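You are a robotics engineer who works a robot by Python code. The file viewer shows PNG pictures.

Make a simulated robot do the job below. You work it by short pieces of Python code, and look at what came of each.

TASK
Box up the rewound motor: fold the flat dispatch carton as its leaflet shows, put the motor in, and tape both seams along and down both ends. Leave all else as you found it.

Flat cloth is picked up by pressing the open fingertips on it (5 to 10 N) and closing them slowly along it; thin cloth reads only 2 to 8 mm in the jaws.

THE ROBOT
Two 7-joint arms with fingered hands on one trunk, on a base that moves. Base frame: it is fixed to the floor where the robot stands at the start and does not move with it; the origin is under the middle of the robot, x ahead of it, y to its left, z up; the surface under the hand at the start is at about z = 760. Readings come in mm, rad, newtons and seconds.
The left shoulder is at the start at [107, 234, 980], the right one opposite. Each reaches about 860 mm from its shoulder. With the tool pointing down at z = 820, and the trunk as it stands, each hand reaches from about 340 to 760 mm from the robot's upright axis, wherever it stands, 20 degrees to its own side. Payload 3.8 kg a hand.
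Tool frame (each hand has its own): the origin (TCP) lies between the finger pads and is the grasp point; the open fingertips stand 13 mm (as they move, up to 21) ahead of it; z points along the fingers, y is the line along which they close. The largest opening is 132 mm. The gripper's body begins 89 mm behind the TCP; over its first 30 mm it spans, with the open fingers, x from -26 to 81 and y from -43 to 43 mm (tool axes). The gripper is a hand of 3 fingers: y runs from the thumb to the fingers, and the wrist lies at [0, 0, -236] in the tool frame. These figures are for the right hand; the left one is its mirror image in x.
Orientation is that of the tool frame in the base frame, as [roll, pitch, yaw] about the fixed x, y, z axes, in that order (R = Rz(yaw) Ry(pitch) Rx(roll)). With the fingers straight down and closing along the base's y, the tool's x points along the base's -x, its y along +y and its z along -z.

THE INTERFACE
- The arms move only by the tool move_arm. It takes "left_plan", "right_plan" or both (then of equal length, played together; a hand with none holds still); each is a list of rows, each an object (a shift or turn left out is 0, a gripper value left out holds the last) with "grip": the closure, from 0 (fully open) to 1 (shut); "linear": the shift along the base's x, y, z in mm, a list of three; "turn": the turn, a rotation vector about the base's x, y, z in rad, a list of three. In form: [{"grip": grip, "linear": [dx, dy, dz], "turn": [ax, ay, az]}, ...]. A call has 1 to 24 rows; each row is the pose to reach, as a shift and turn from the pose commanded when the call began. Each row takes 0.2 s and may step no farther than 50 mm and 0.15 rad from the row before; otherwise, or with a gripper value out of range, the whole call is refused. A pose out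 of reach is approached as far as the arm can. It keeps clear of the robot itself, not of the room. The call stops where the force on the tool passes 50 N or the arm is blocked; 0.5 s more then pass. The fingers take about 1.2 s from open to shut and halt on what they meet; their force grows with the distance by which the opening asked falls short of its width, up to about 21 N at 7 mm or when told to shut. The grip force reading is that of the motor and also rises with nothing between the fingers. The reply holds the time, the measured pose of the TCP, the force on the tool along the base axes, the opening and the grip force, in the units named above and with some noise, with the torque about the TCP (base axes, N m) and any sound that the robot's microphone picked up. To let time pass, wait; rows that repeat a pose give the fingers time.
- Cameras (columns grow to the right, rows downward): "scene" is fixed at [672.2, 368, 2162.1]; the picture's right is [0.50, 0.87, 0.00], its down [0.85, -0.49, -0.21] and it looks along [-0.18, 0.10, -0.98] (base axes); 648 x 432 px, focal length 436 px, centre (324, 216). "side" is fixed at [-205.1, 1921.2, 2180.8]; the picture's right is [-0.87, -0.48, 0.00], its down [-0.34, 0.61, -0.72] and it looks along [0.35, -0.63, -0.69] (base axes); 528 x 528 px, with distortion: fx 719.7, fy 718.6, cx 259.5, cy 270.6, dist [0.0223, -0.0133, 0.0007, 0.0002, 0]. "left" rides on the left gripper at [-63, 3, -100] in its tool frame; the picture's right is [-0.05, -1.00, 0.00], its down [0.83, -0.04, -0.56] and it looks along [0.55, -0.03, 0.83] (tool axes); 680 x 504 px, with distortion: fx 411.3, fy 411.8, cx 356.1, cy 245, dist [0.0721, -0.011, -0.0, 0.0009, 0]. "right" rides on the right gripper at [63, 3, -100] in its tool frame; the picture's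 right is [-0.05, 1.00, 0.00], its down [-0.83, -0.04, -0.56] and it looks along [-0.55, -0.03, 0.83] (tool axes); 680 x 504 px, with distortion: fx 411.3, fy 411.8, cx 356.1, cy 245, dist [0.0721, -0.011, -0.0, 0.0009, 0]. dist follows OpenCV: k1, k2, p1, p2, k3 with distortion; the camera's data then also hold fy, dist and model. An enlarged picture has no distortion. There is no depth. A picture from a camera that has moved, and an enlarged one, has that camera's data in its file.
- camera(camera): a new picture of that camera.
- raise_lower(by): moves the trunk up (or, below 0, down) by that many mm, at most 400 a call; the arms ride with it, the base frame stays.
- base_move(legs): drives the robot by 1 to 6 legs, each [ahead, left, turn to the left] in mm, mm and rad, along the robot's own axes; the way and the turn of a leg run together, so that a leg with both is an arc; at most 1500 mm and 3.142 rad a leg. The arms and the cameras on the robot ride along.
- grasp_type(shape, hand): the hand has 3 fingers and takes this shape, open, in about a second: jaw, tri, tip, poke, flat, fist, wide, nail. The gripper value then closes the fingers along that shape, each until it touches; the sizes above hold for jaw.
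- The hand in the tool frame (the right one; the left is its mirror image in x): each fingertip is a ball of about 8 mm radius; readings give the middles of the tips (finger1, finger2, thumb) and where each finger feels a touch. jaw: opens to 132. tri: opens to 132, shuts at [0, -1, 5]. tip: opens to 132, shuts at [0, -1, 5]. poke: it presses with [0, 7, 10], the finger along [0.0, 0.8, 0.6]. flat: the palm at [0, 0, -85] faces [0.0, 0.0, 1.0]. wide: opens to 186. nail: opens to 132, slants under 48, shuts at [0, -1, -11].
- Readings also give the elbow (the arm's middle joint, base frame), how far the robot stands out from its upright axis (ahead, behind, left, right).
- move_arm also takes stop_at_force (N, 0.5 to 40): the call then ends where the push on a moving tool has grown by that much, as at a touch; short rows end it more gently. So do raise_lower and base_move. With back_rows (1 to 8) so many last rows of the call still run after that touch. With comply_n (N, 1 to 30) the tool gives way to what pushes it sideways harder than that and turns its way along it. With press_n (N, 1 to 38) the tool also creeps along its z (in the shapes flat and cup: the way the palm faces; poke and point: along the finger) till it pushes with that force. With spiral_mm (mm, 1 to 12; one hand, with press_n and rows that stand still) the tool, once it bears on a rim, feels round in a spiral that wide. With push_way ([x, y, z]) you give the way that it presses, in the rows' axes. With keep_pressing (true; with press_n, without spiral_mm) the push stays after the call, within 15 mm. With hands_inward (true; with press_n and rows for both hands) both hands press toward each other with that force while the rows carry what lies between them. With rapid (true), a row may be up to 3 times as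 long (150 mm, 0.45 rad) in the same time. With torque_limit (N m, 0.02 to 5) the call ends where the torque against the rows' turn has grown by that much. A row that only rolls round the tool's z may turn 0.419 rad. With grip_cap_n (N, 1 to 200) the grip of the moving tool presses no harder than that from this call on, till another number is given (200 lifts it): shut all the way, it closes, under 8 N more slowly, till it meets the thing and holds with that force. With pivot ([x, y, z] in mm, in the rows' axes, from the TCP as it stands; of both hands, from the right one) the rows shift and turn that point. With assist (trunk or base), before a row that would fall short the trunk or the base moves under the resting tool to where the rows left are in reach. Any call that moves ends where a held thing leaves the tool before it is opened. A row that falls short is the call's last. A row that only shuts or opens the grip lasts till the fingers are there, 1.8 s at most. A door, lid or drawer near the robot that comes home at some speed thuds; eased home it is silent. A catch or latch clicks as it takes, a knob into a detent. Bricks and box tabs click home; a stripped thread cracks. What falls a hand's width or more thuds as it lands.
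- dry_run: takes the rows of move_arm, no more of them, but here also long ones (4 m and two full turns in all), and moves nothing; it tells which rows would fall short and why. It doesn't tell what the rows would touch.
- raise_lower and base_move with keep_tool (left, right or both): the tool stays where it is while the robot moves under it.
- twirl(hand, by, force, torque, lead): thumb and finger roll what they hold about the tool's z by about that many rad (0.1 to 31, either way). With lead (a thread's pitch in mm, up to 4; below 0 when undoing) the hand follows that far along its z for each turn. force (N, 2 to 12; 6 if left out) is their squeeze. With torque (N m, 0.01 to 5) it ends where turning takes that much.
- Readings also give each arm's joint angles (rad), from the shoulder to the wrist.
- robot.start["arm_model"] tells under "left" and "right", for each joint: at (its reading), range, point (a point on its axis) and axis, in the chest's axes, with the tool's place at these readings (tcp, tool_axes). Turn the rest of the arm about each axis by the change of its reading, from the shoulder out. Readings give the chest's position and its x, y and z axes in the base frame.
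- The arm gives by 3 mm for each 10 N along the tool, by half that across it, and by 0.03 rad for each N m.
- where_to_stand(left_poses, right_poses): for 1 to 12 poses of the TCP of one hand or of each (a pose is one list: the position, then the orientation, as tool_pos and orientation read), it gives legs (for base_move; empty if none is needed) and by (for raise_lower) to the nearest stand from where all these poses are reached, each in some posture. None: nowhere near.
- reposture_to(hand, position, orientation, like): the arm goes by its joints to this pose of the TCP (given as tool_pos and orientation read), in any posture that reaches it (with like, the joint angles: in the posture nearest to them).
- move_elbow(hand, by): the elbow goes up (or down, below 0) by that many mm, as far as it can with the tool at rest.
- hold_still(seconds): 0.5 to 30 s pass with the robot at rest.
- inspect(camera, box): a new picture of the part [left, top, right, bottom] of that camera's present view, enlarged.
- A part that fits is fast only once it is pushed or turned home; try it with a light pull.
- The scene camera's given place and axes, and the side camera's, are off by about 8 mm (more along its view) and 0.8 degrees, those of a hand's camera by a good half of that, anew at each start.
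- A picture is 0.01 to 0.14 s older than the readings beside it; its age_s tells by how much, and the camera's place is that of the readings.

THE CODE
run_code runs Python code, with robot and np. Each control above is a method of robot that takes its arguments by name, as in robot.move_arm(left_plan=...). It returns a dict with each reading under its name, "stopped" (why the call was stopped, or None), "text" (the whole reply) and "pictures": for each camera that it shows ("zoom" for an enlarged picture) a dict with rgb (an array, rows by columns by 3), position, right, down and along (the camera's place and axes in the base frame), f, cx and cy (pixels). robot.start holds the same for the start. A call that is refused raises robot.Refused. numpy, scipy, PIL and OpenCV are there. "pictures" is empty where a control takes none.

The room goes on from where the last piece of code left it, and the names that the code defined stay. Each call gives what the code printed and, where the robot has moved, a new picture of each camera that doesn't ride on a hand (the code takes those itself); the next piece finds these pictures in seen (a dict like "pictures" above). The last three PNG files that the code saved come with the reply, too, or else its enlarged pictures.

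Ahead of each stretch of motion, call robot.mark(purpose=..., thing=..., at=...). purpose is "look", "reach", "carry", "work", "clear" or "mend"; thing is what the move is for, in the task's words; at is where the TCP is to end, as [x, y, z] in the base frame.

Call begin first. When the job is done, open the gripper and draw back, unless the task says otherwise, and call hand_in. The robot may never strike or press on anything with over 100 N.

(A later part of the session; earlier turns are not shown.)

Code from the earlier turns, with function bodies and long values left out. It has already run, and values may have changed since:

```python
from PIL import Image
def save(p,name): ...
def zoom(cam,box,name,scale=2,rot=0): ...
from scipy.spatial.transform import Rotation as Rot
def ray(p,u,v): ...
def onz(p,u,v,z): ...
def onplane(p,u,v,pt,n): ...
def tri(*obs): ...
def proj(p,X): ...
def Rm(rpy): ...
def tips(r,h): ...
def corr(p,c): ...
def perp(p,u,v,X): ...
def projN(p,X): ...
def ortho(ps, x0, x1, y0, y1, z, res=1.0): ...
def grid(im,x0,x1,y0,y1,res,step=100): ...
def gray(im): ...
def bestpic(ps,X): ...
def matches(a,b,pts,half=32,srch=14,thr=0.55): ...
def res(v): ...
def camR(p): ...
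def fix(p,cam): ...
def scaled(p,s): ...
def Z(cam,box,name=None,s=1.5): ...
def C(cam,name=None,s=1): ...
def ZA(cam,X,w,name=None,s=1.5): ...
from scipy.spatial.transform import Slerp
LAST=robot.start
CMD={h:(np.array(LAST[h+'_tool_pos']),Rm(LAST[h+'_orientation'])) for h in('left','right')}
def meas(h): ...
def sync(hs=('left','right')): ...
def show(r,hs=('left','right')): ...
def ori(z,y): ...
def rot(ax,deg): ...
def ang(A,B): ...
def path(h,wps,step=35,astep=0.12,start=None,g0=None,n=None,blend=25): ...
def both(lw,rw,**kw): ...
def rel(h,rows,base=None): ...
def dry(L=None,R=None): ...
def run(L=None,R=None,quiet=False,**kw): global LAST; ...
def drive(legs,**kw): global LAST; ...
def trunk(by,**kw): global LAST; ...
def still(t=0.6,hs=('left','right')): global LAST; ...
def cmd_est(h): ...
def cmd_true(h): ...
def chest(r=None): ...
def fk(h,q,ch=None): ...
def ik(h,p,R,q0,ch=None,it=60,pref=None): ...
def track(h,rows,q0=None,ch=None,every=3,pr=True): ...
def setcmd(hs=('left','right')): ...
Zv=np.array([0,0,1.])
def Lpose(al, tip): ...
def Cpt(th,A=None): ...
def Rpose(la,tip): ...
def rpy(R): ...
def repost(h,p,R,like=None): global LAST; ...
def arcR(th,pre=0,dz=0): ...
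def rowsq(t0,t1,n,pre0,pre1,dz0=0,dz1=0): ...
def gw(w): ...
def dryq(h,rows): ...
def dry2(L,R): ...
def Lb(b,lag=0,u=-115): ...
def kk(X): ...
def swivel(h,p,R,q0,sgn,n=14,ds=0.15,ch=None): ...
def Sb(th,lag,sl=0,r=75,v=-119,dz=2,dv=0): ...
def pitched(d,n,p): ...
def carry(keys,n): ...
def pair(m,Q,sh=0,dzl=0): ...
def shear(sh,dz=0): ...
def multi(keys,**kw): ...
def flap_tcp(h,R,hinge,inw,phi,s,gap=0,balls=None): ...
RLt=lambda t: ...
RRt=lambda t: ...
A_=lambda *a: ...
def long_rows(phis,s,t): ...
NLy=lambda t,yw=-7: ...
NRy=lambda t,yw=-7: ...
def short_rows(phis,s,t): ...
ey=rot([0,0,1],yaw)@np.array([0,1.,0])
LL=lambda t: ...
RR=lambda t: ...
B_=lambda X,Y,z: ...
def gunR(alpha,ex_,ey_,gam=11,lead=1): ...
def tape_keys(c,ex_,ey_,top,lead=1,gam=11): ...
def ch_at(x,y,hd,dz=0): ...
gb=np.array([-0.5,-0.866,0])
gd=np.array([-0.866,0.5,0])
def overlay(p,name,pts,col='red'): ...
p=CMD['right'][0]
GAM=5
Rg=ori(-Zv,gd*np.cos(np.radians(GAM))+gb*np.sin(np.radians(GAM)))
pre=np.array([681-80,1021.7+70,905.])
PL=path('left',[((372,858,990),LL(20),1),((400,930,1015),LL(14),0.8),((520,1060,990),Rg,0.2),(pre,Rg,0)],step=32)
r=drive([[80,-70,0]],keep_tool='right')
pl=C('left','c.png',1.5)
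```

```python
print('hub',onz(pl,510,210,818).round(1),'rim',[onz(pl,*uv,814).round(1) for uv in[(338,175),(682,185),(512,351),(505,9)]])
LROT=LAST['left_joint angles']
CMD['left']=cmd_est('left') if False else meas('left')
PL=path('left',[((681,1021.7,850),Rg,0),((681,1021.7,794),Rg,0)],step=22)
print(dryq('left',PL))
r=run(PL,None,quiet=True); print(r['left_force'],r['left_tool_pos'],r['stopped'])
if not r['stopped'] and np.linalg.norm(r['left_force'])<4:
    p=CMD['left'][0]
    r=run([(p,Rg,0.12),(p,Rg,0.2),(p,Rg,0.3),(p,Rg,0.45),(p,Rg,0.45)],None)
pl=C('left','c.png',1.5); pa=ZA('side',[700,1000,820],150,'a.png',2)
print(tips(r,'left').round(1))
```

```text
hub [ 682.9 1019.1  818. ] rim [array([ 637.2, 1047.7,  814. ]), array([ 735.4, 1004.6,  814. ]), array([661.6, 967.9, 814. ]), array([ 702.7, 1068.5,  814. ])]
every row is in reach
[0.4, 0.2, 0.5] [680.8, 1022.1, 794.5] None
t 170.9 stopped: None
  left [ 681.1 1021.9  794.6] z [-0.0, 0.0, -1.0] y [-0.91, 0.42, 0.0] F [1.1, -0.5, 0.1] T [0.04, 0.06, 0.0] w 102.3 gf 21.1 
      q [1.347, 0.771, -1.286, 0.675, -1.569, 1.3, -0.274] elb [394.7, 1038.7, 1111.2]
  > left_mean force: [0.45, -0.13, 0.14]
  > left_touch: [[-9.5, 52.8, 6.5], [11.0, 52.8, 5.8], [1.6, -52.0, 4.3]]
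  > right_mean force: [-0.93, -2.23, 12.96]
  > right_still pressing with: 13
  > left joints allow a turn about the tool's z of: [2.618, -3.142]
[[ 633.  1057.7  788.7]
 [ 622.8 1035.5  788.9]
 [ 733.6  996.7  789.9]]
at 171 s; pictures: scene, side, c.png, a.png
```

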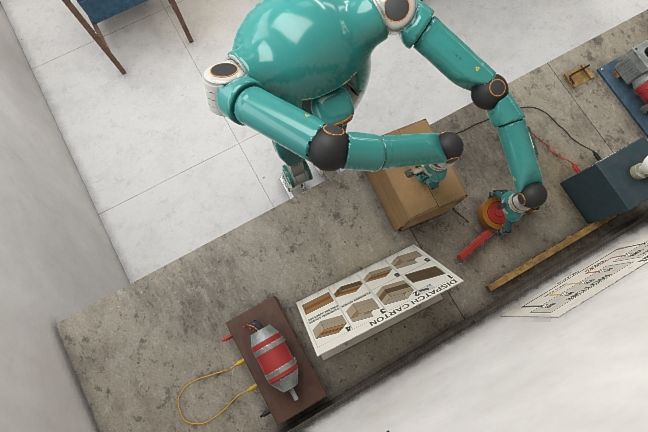

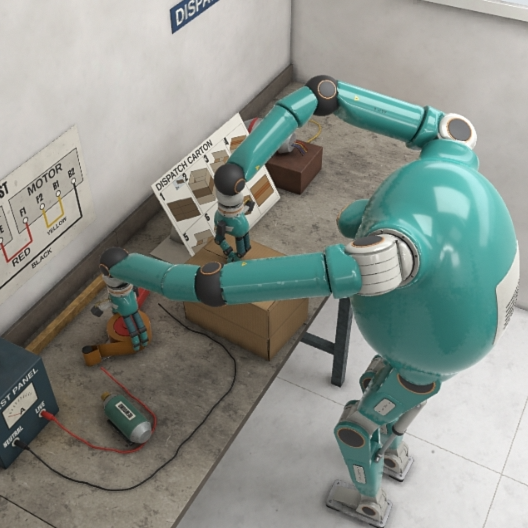

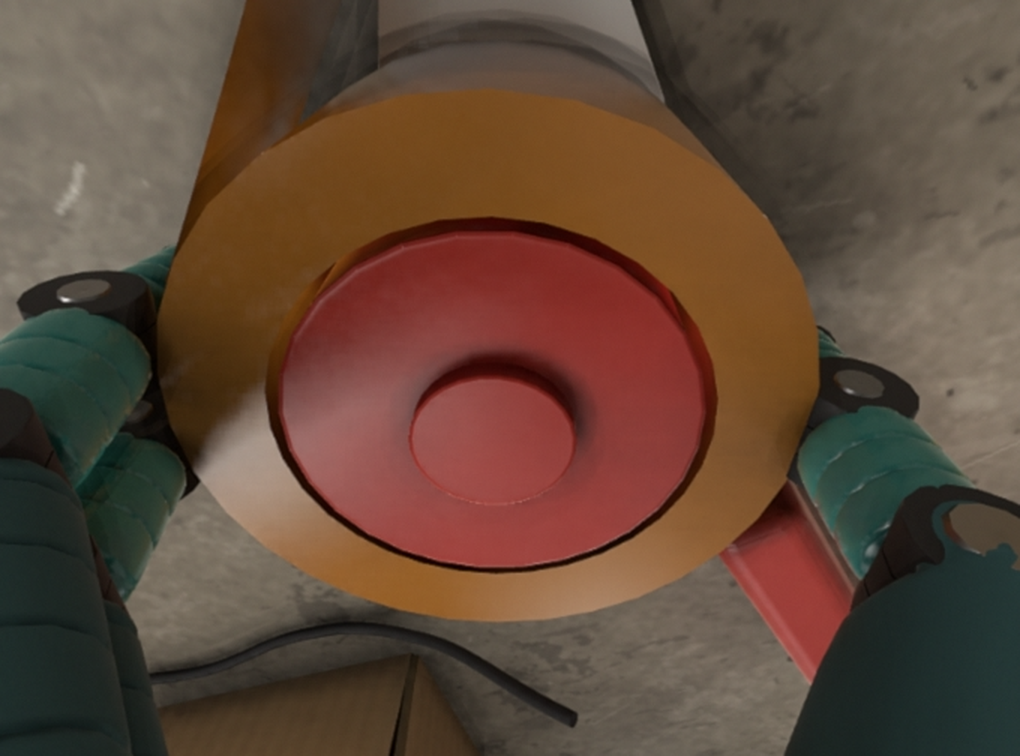

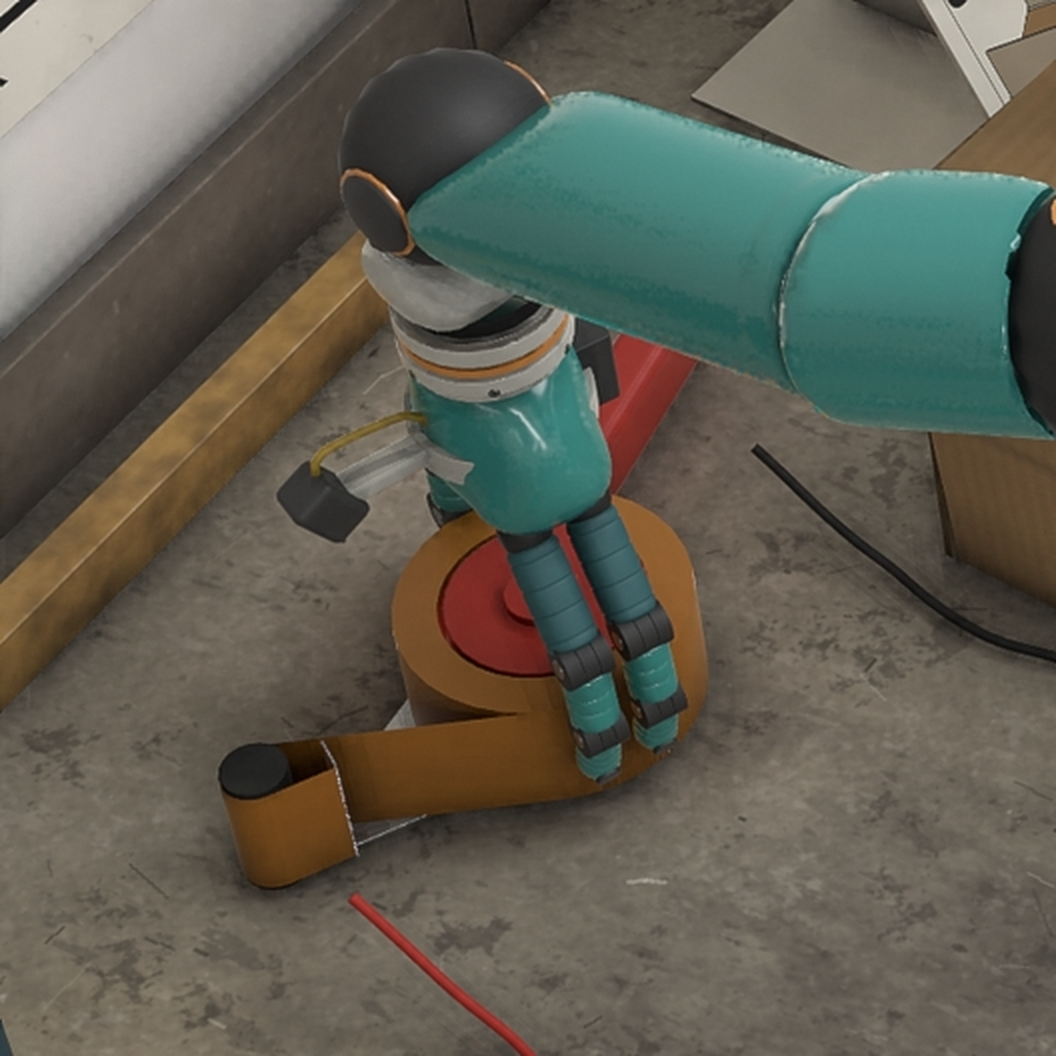

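```python
ref=pl['rgb'].copy() if 'rgb' in pl else None
Image.open('c.png').save('gun_ref.png')
GUN0=dict(p=meas('left')[0].copy(),R=meas('left')[1].copy())
p=CMD['left'][0].copy(); GG=0.45
robot.mark(purpose="carry",thing="tape gun",at=[270,840,1020])
r=run([(p+Zv*6,Rg,GG),(p+Zv*18,Rg,GG),(p+Zv*36,Rg,GG),(p+Zv*56,Rg,GG)],None)
pl=C('left','c.png',1.5); pa=ZA('side',[700,1000,860],150,'a.png',2); pb=ZA('scene',[700,1000,850],150,'b.png',2)
```

```text
t 172.1 stopped: None
  left [ 681.7 1021.3  850. ] z [0.0, 0.0, -1.0] y [-0.91, 0.42, -0.0] F [0.4, 0.3, -3.7] T [0.09, 0.05, 0.01] w 102.0 gf 21.2 
      q [1.41, 0.869, -1.278, 0.819, -1.56, 1.386, -0.206] elb [389.6, 1056.0, 1140.7]
  > left_touch: [[-10.1, 54.1, 5.5], [10.2, 52.5, 5.9], [0.5, -51.4, 3.7]]
  > right_still pressing with: 13
  > left joints allow a turn about the tool's z of: [2.793, -3.142]
at 172 s; pictures: scene, side, c.png, a.png, b.png
```

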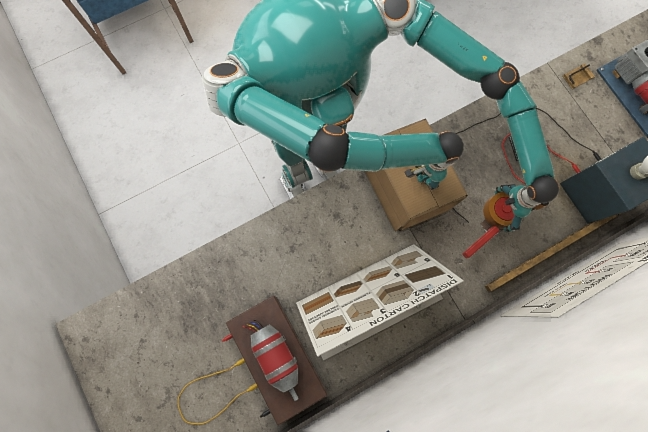

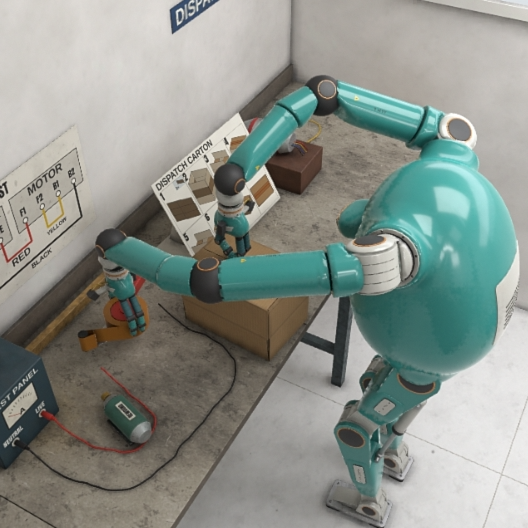

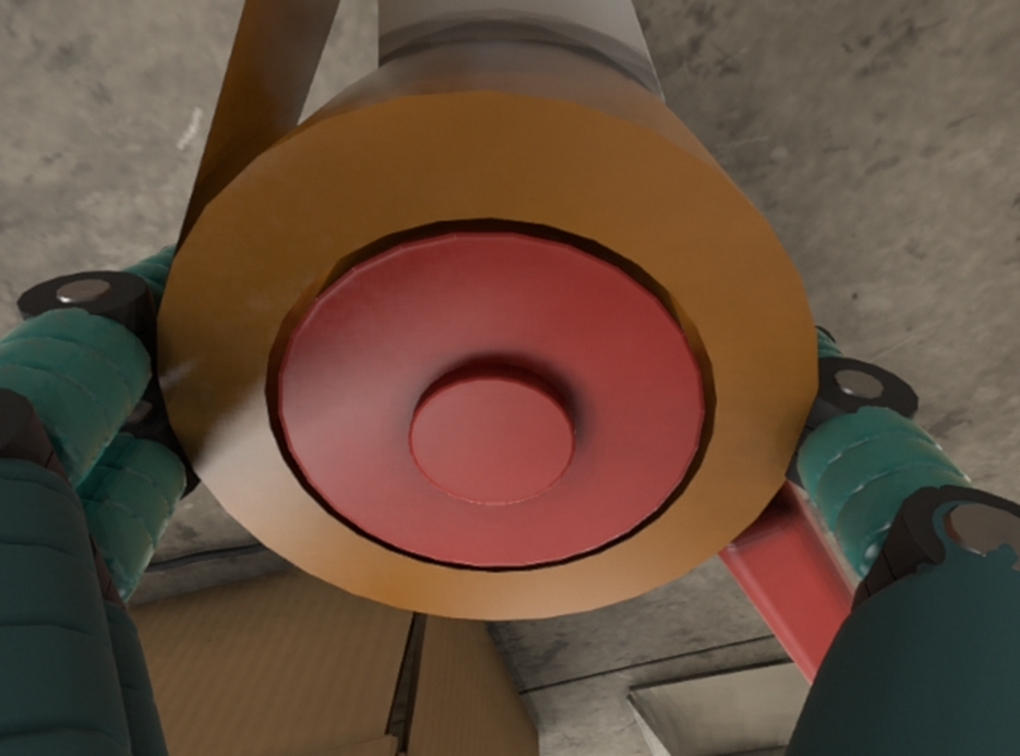

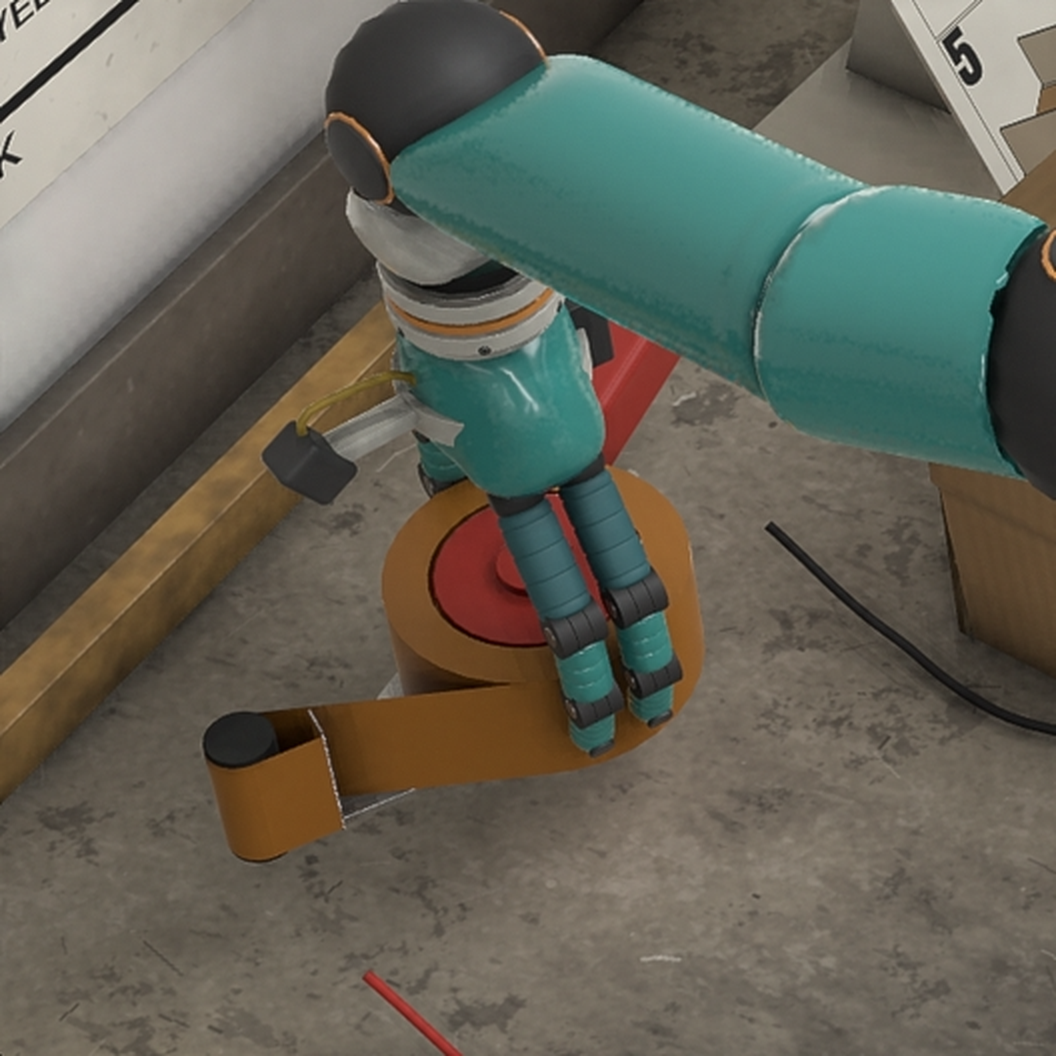

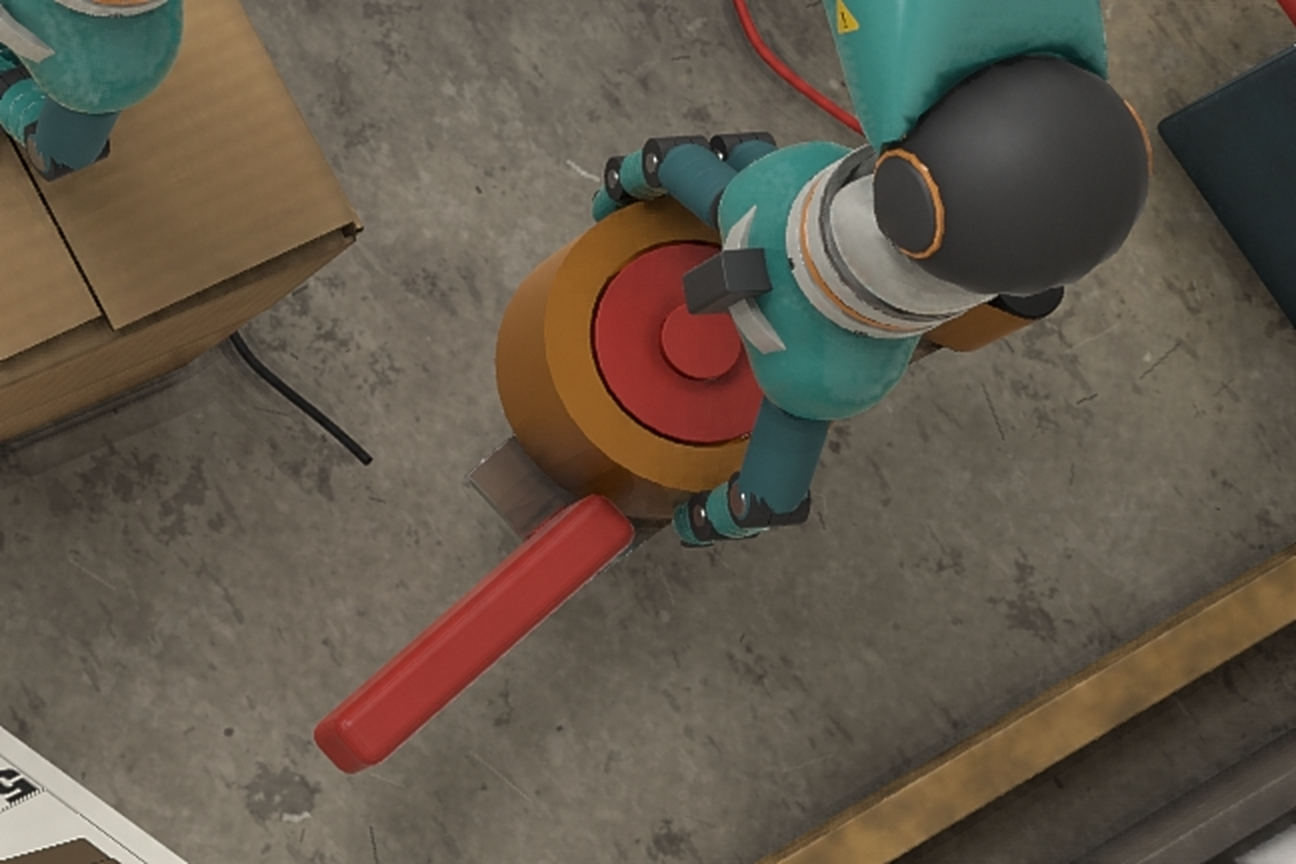

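```python
pb=ZA('scene',[445,810,950],190,'b.png',2); pa=ZA('side',[420,810,930],190,'a.png',2)
```

```text
at 172 s; pictures: b.png, a.png
```

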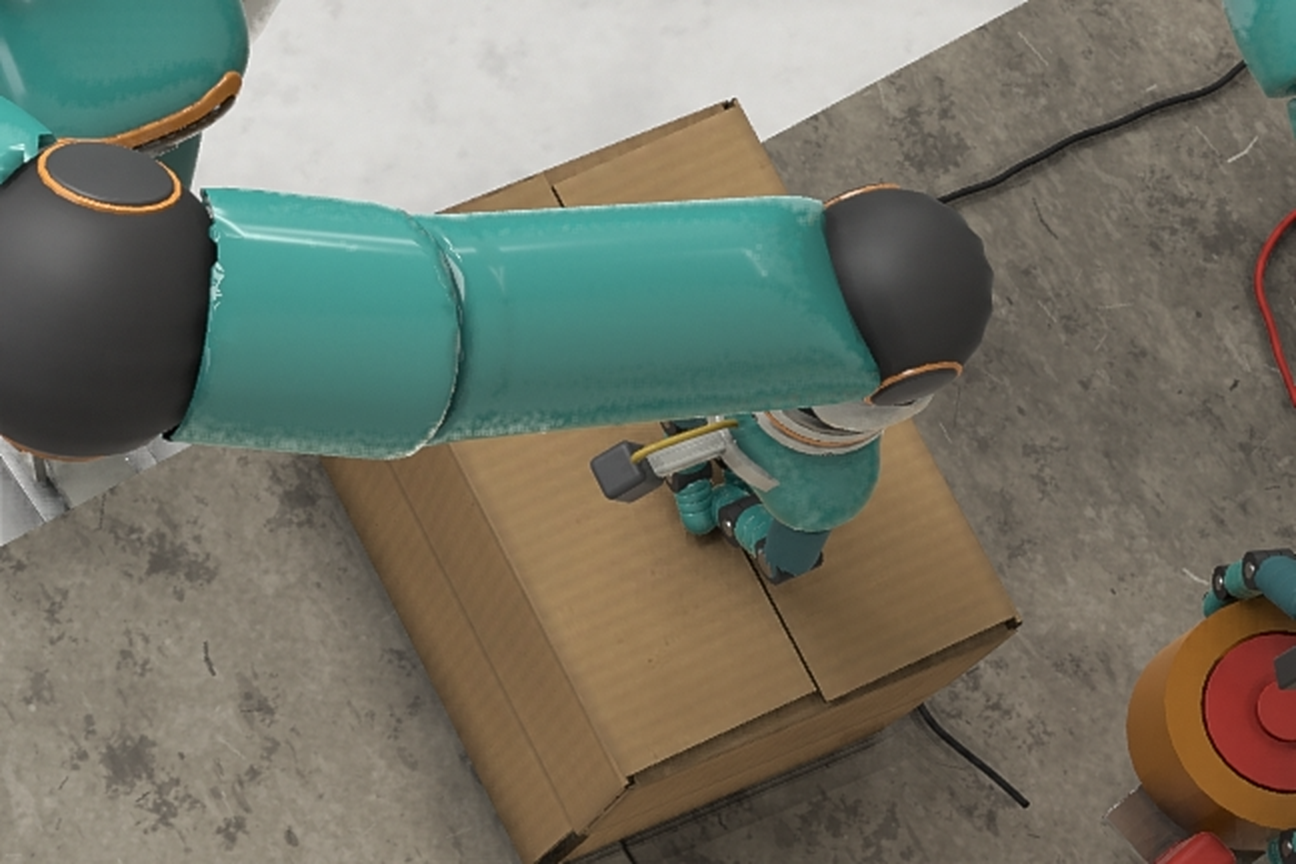

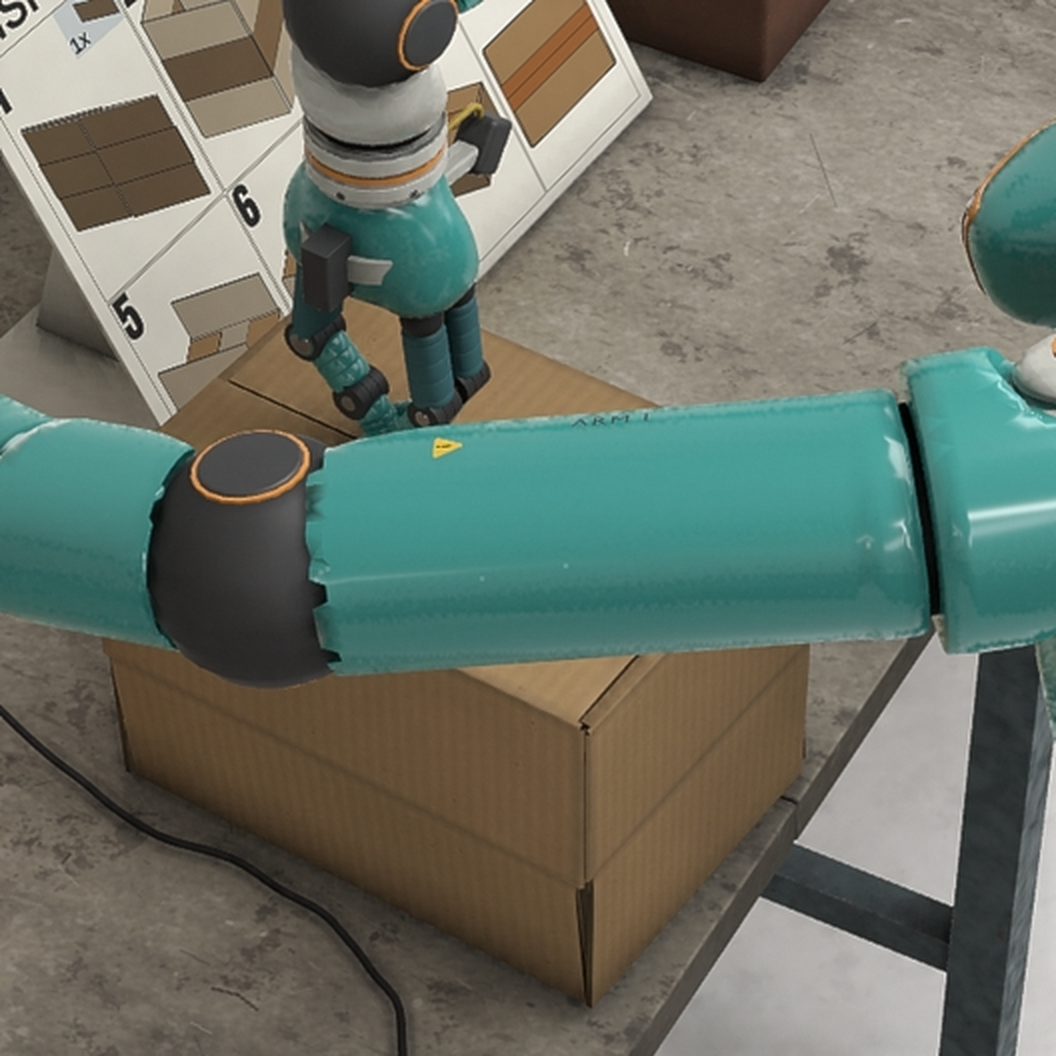

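```python
TOP=954.5
s0=onz(pb,548,175,TOP); s0b=onz(pb,554,188,TOP); s1=onz(pb,826,701,TOP); print('seam',s0.round(1),s0b.round(1),s1.round(1),tri((pb,826,701),(pa,230,380)))
Bc=onz(pb,735,99,952); Ac=onz(pb,1022,625,952); Dc=onz(pb,627,784,952); print(Bc.round(1),Ac.round(1),Dc.round(1),tri((pb,735,99),(pa,585,728)))
yaw=np.degrees(np.arctan2(*(s1-s0b)[1::-1])); print('yaw',yaw,'end',np.degrees(np.arctan2(*(Ac-Dc)[1::-1]))-90)
ex=rot([0,0,1],yaw)@A_(1,0,0); ey=rot([0,0,1],yaw)@A_(0,1,0)
cen=(Bc+Dc)/2; cen[2]=0; print(cen,'seam offset',(s0b-cen)@ey,(s1-cen)@ey,'ends',(Bc-cen)@ex,(Ac-cen)@ex,(Dc-cen)@ex)
# gun in the tool frame (from the pose at the grip)
p0,R0=GUN0['p'],GUN0['R']; T_=lambda X: R0.T@(A_(*X)-p0)
G=dict(roller=T_((720.7,1136,789.5)),blade=T_((697.8,1120.9,789.5)),hend=T_((743.5,842,789.5)),b=R0.T@gb,d=R0.T@gd)
print({k:v.round(2) for k,v in G.items()})
def gun_pose(X,z,al,Y=0,c=None):
    "TCP pose that puts the roller's middle at X,Y (box frame), height z, gun leaning back by al"
    a=np.radians(al); b=np.cos(a)*Zv-np.sin(a)*ex; d=-np.cos(a)*ex-np.sin(a)*Zv
    Mt=np.array([G['b'],G['d'],np.cross(G['b'],G['d'])]).T; Mw=np.array([b,d,np.cross(b,d)]).T
    U,_,V=np.linalg.svd(Mw@Mt.T); R=U@V
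    return (cen if c is None else c)+ex*X+ey*Y+Zv*z-R@G['roller'],R
def roller_now(r=None):
    p,R=meas('left'); X=p+R@G['roller']-cen; return np.array([X@ex,X@ey,X[2]]).round(1)
pS,RS=gun_pose(-158,TOP-50,32); print(pS,RS.round(2))
sl=Slerp([0,1],Rot.from_matrix([Rg,RS])); Ri=lambda t: sl(t).as_matrix()
PL=path('left',[((668,1035,940),Ri(0.18),GG),((570,1055,1035),Ri(0.6),GG),((390,1030,1050),Ri(1),GG),((275,950,1032),RS,GG),((pS[0]+4,pS[1]+40,pS[2]+4),RS,GG),(pS,RS,GG)],step=36,astep=0.11)
print(len(PL),dryq('left',PL))
for p,R,g_ in PL[::2]: print(p.round(),'roller',(p+R@G['roller']).round(),'handle end',(p+R@G['hend']).round())
K=[gun_pose(*k)+(GG,) for k in [(-143,TOP-50,32),(-143,TOP,30),(-131,TOP+12,22),(0,TOP+12,10),(131,TOP+12,-10),(143,TOP,-15),(143,TOP-50,-15),(143,TOP-50,5)]]
print(dryq('left',PL[1::2]+K))
```

```text
seam [322.6 832.6 954.5] [329.  831.8 954.5] [581.1 812.4 954.5] (array([578.4, 811.5, 952.8]), [3.0, 3.0])
[330.9 924.5 952. ] [593.2 903.9 952. ] [570.7 721.2 952. ] (array([330.7, 923.6, 953.3]), [0.6, 0.6])
yaw -4.395598977730645 end -7.004492577506255
[450.8 822.9   0. ] seam offset -0.4610984231359403 -0.46109842313593663 ends -127.36231164346505 135.74166178334343 127.36231164346499
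{'roller': array([-120.2,   12.1,    5.2]), 'blade': array([-96.8,  26.5,   5.2]), 'hend': array([ 137. , -132.3,    4.9]), 'b': array([ 1. ,  0.1, -0. ]), 'd': array([-0.1,  1. ,  0. ])}
[ 250.2  843.4 1017.1] [[-0.5 -0.9 -0.1]
 [ 0.   0.1 -1. ]
 [ 0.9 -0.5 -0. ]]
22 every row is in reach
[ 676. 1027.  884.] roller [ 717. 1139.  866.] handle end [737. 847. 898.]
[ 663. 1036.  945.] roller [ 704. 1142.  904.] handle end [722. 863. 997.]
[ 631. 1043.  976.] roller [ 674. 1137.  913.] handle end [ 688.  883. 1063.]
[ 599. 1049. 1007.] roller [ 643. 1128.  925.] handle end [ 656.  911. 1125.]
[ 566. 1054. 1035.] roller [ 609. 1114.  939.] handle end [ 621.  944. 1180.]
[ 505. 1046. 1040.] roller [ 548. 1083.  934.] handle end [ 560.  967. 1205.]
[ 444. 1037. 1046.] roller [ 487. 1051.  933.] handle end [ 499.  995. 1223.]
[ 383. 1025. 1049.] roller [ 426. 1017.  936.] handle end [ 439. 1016. 1231.]
[ 327.  986. 1040.] roller [370. 977. 927.] handle end [ 382.  976. 1222.]
[ 273.  944. 1031.] roller [316. 936. 918.] handle end [ 329.  935. 1213.]
[ 254.  878. 1021.] roller [297. 869. 908.] handle end [ 309.  869. 1203.]
every row is in reach
at 172 s; pictures: scene, side
```

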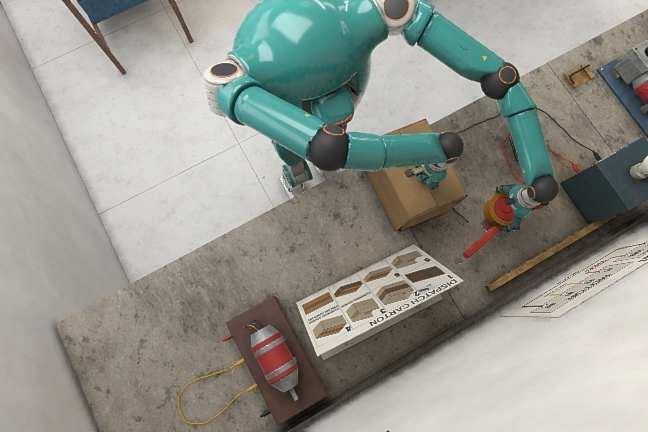

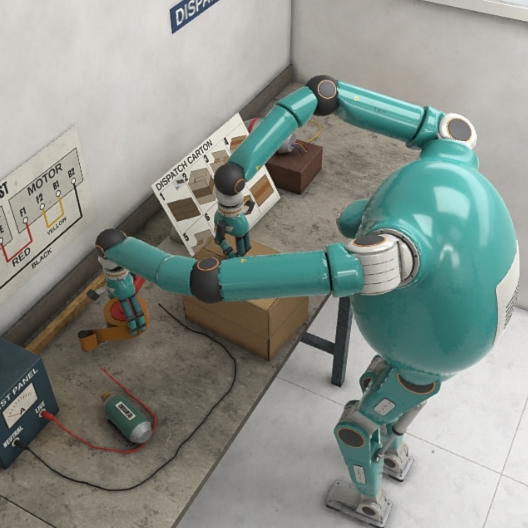

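```python
GY=-5.7
def gun_pose(X,z,al,Y=0,c=None):
    a=np.radians(al); e=rot([0,0,1],GY)@A_(1,0,0); b=np.cos(a)*Zv-np.sin(a)*e; d=-np.cos(a)*e-np.sin(a)*Zv
    Mt=np.array([G['b'],G['d'],np.cross(G['b'],G['d'])]).T; Mw=np.array([b,d,np.cross(b,d)]).T
    U,_,V=np.linalg.svd(Mw@Mt.T); R=U@V
    return (cen if c is None else c)+ex*X+ey*Y+Zv*z-R@G['roller'],R
pS,RS=gun_pose(-158,TOP-50,32)
sl=Slerp([0,1],Rot.from_matrix([Rg,RS])); Ri=lambda t: sl(t).as_matrix()
PL=path('left',[((668,1035,940),Ri(0.18),GG),((570,1055,1035),Ri(0.6),GG),((390,1040,1050),Ri(1),GG),((285,1010,1038),RS,GG),((256,950,1026),RS,GG),((pS[0]+1,pS[1]+30,pS[2]+2),RS,GG),(pS,RS,GG)],step=36,astep=0.11)
d=dryq('left',PL); print(len(PL),d)
for p,R,g_ in PL[-9:]: print(p.round(),'roller',(p+R@G['roller']).round())
if d=='every row is in reach':
    r=run(PL,None); print(roller_now())
    pl=C('left','c.png',1.5); pa=ZA('side',[330,830,980],190,'a.png',2); pb=ZA('scene',[330,830,1000],190,'b.png',2)
```

```text
23 every row is in reach
[ 384. 1038. 1049.] roller [ 427. 1029.  937.]
[ 351. 1029. 1046.] roller [ 394. 1020.  933.]
[ 318. 1019. 1042.] roller [ 361. 1010.  929.]
[ 285. 1010. 1038.] roller [ 328. 1000.  925.]
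[ 270.  979. 1032.] roller [313. 970. 919.]
[ 256.  948. 1026.] roller [299. 939. 913.]
[ 254.  914. 1023.] roller [297. 904. 910.]
[ 252.  879. 1020.] roller [295. 870. 907.]
[ 250.  844. 1017.] roller [293. 835. 904.]
t 177.2 stopped: None
  left [ 249.5  842.5 1018. ] z [-0.1, -0.99, 0.01] y [-0.89, 0.09, -0.45] F [0.9, 0.5, -5.0] T [0.05, 0.04, 0.01] w 101.5 gf 21.0 
      q [-0.012, 1.803, -0.609, 2.339, 0.133, 1.023, -1.36] elb [114.1, 1228.0, 1221.3]
  > left_touch: [[-9.9, 53.5, 6.5], [11.1, 52.9, 6.8], [0.9, -51.4, 5.3]]
  > right_still pressing with: 13
  > left joints allow a turn about the tool's z of: [3.316, -4.363]
[-159.1   -2.9  905.3]
at 177 s; pictures: scene, side, c.png, a.png, b.png
```

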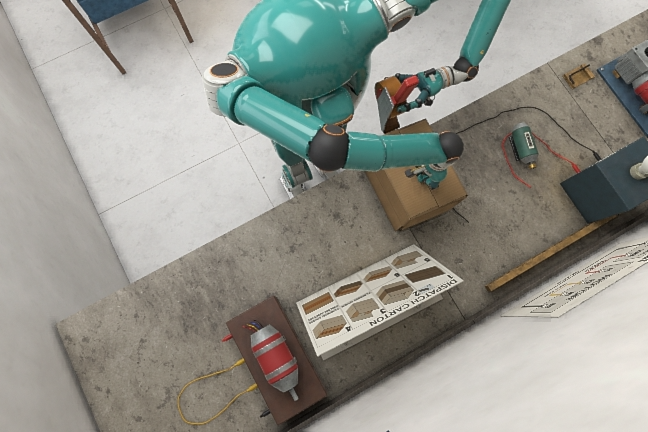

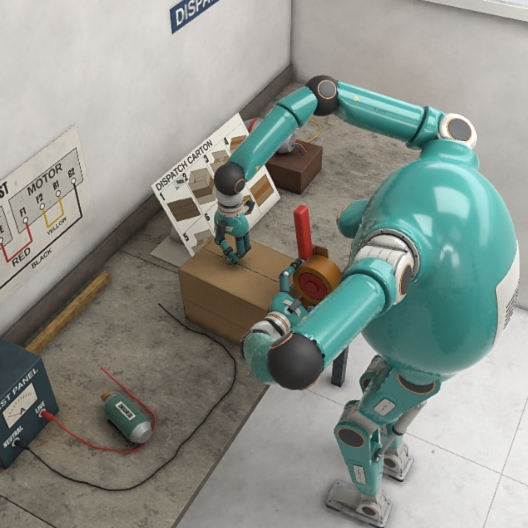

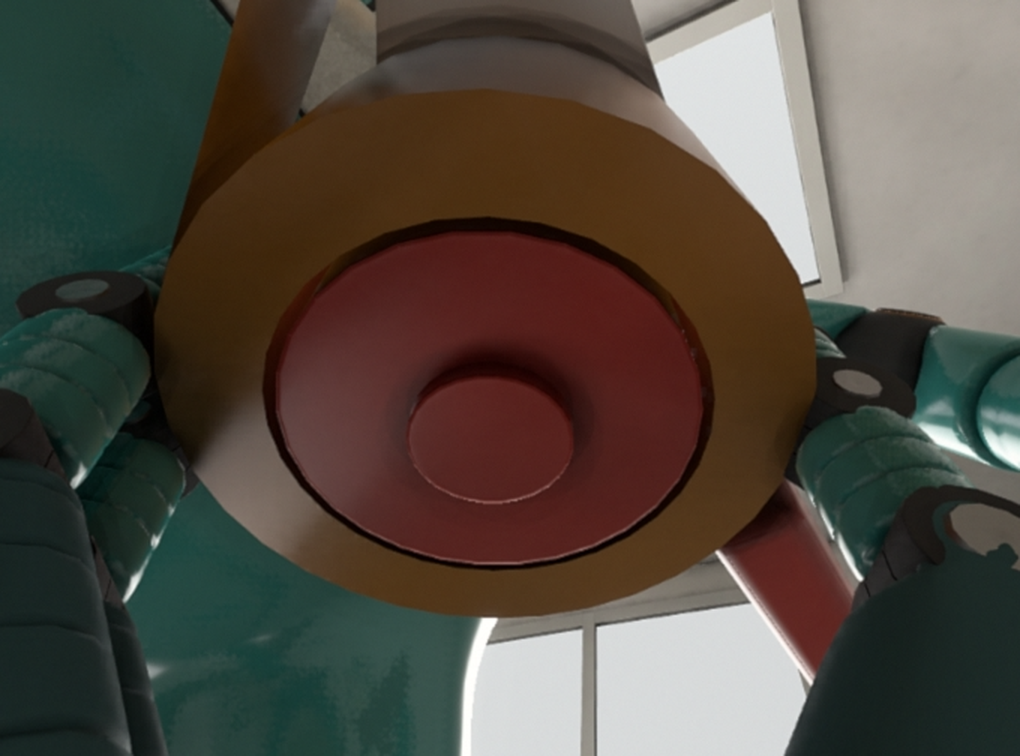

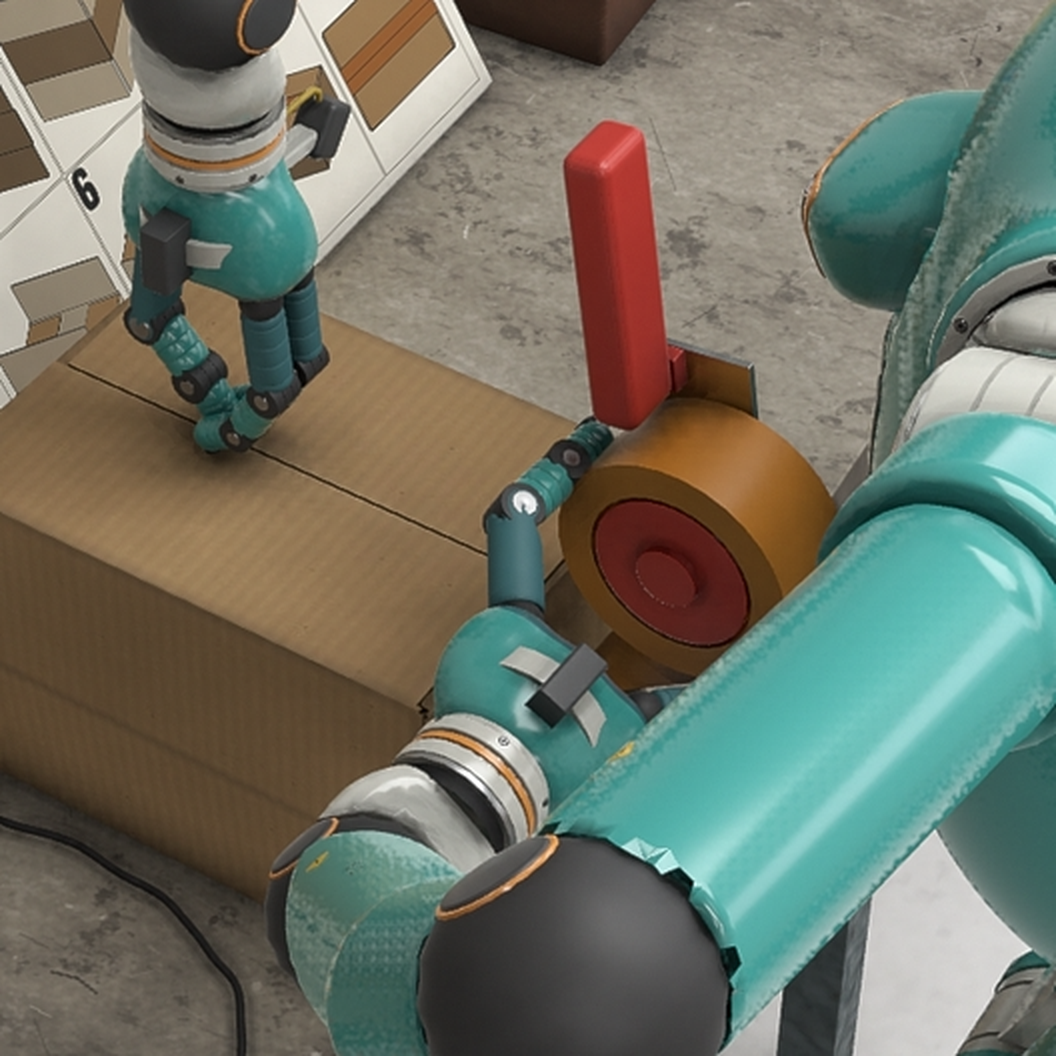

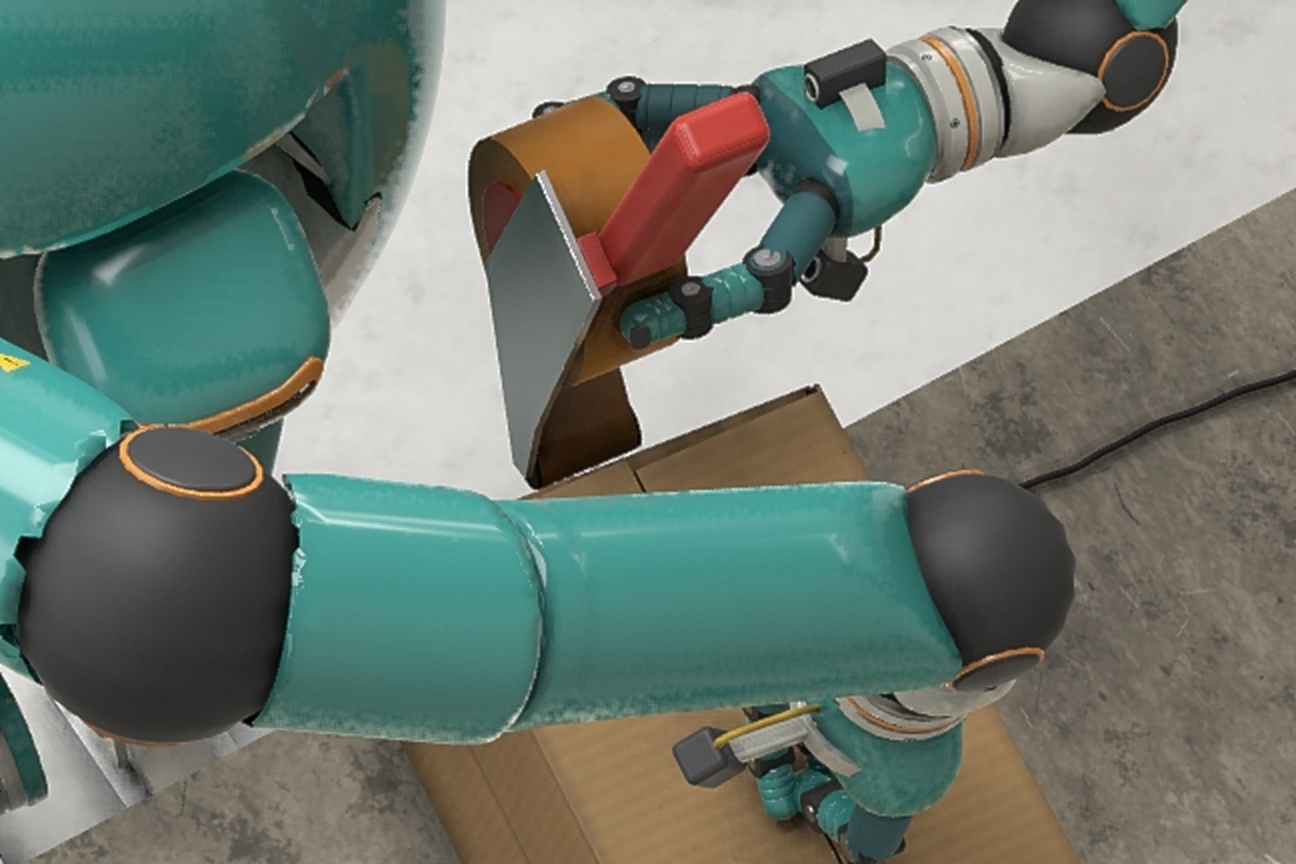

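```python
print('roller seen',onz(pb,591,462,905).round(), 'expected',(meas('left')[0]+meas('left')[1]@G['roller']).round())
PL=[gun_pose(X,TOP-50,32,Y=1)+(GG,) for X in (-152,-147,-143,-140,-137,-134)]
robot.mark(purpose="work",thing="tape on the bottom seam",at=[float(x) for x in gun_pose(143,TOP-50,-15)[0]])
r=run(PL,None,stop_at_force=5); print(roller_now()); r=still(0.5)
pl=C('left','c.png',1.5); pb=ZA('scene',[320,830,950],120,'b.png',2)
```

```text
roller seen [300. 836. 905.] expected [292. 832. 905.]
t 179.1 stopped: stopped in row 6 (left hand): the force on the tool changed by as much as was asked; the commanded pose now lies on the row's line, as far along as the tool got
  left [ 267.7  842.4 1018.5] z [-0.1, -0.99, 0.01] y [-0.89, 0.09, -0.44] F [-3.6, 0.3, -4.8] T [0.07, 0.4, -0.03] w 101.6 gf 21.3 
      q [0.042, 1.752, -0.599, 2.299, 0.106, 1.021, -1.264] elb [120.1, 1229.1, 1205.3]
  > left_touch: [[-9.5, 54.5, 6.4], [11.6, 54.1, 7.0], [1.7, -51.5, 4.8]]
  > right_still pressing with: 13
  > left joints allow a turn about the tool's z of: [3.316, -4.363]
  > heard: rip
  > stopped in row 6 (left hand): the force on the tool changed by as much as was asked; the commanded pose now lies on the row's line, as far along as the tool got
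[-142.1   -1.4  905.4]
t 179.6 stopped: None
  left [ 267.4  842.6 1018.3] z [-0.1, -0.99, 0.0] y [-0.89, 0.09, -0.44] F [-3.4, 0.1, -4.0] T [0.06, 0.34, -0.05] w 101.6 gf 21.3 
      q [0.042, 1.756, -0.599, 2.299, 0.103, 1.019, -1.264] elb [118.0, 1229.1, 1208.6]
  right [490.2 817.1 965. ] z [0.0, 0.01, -1.0] y [-1.0, 0.09, -0.0] F [-0.5, -1.3, 12.7] T [-0.08, -0.01, -0.01] w 0.0 gf 21.4 
      q [2.201, 0.18, -1.826, 1.243, -0.958, 1.155, 1.4] elb [390.9, 549.8, 1302.8]
  > left_mean force: [-2.88, 0.03, -4.07]
  > left_touch: [[-10.2, 54.1, 6.3], [11.6, 53.4, 5.9], [1.6, -50.9, 5.4]]
  > right_mean force: [0.03, -1.59, 12.31]
  > right_still pressing with: 13
at 180 s; pictures: scene, side, c.png, b.png
```

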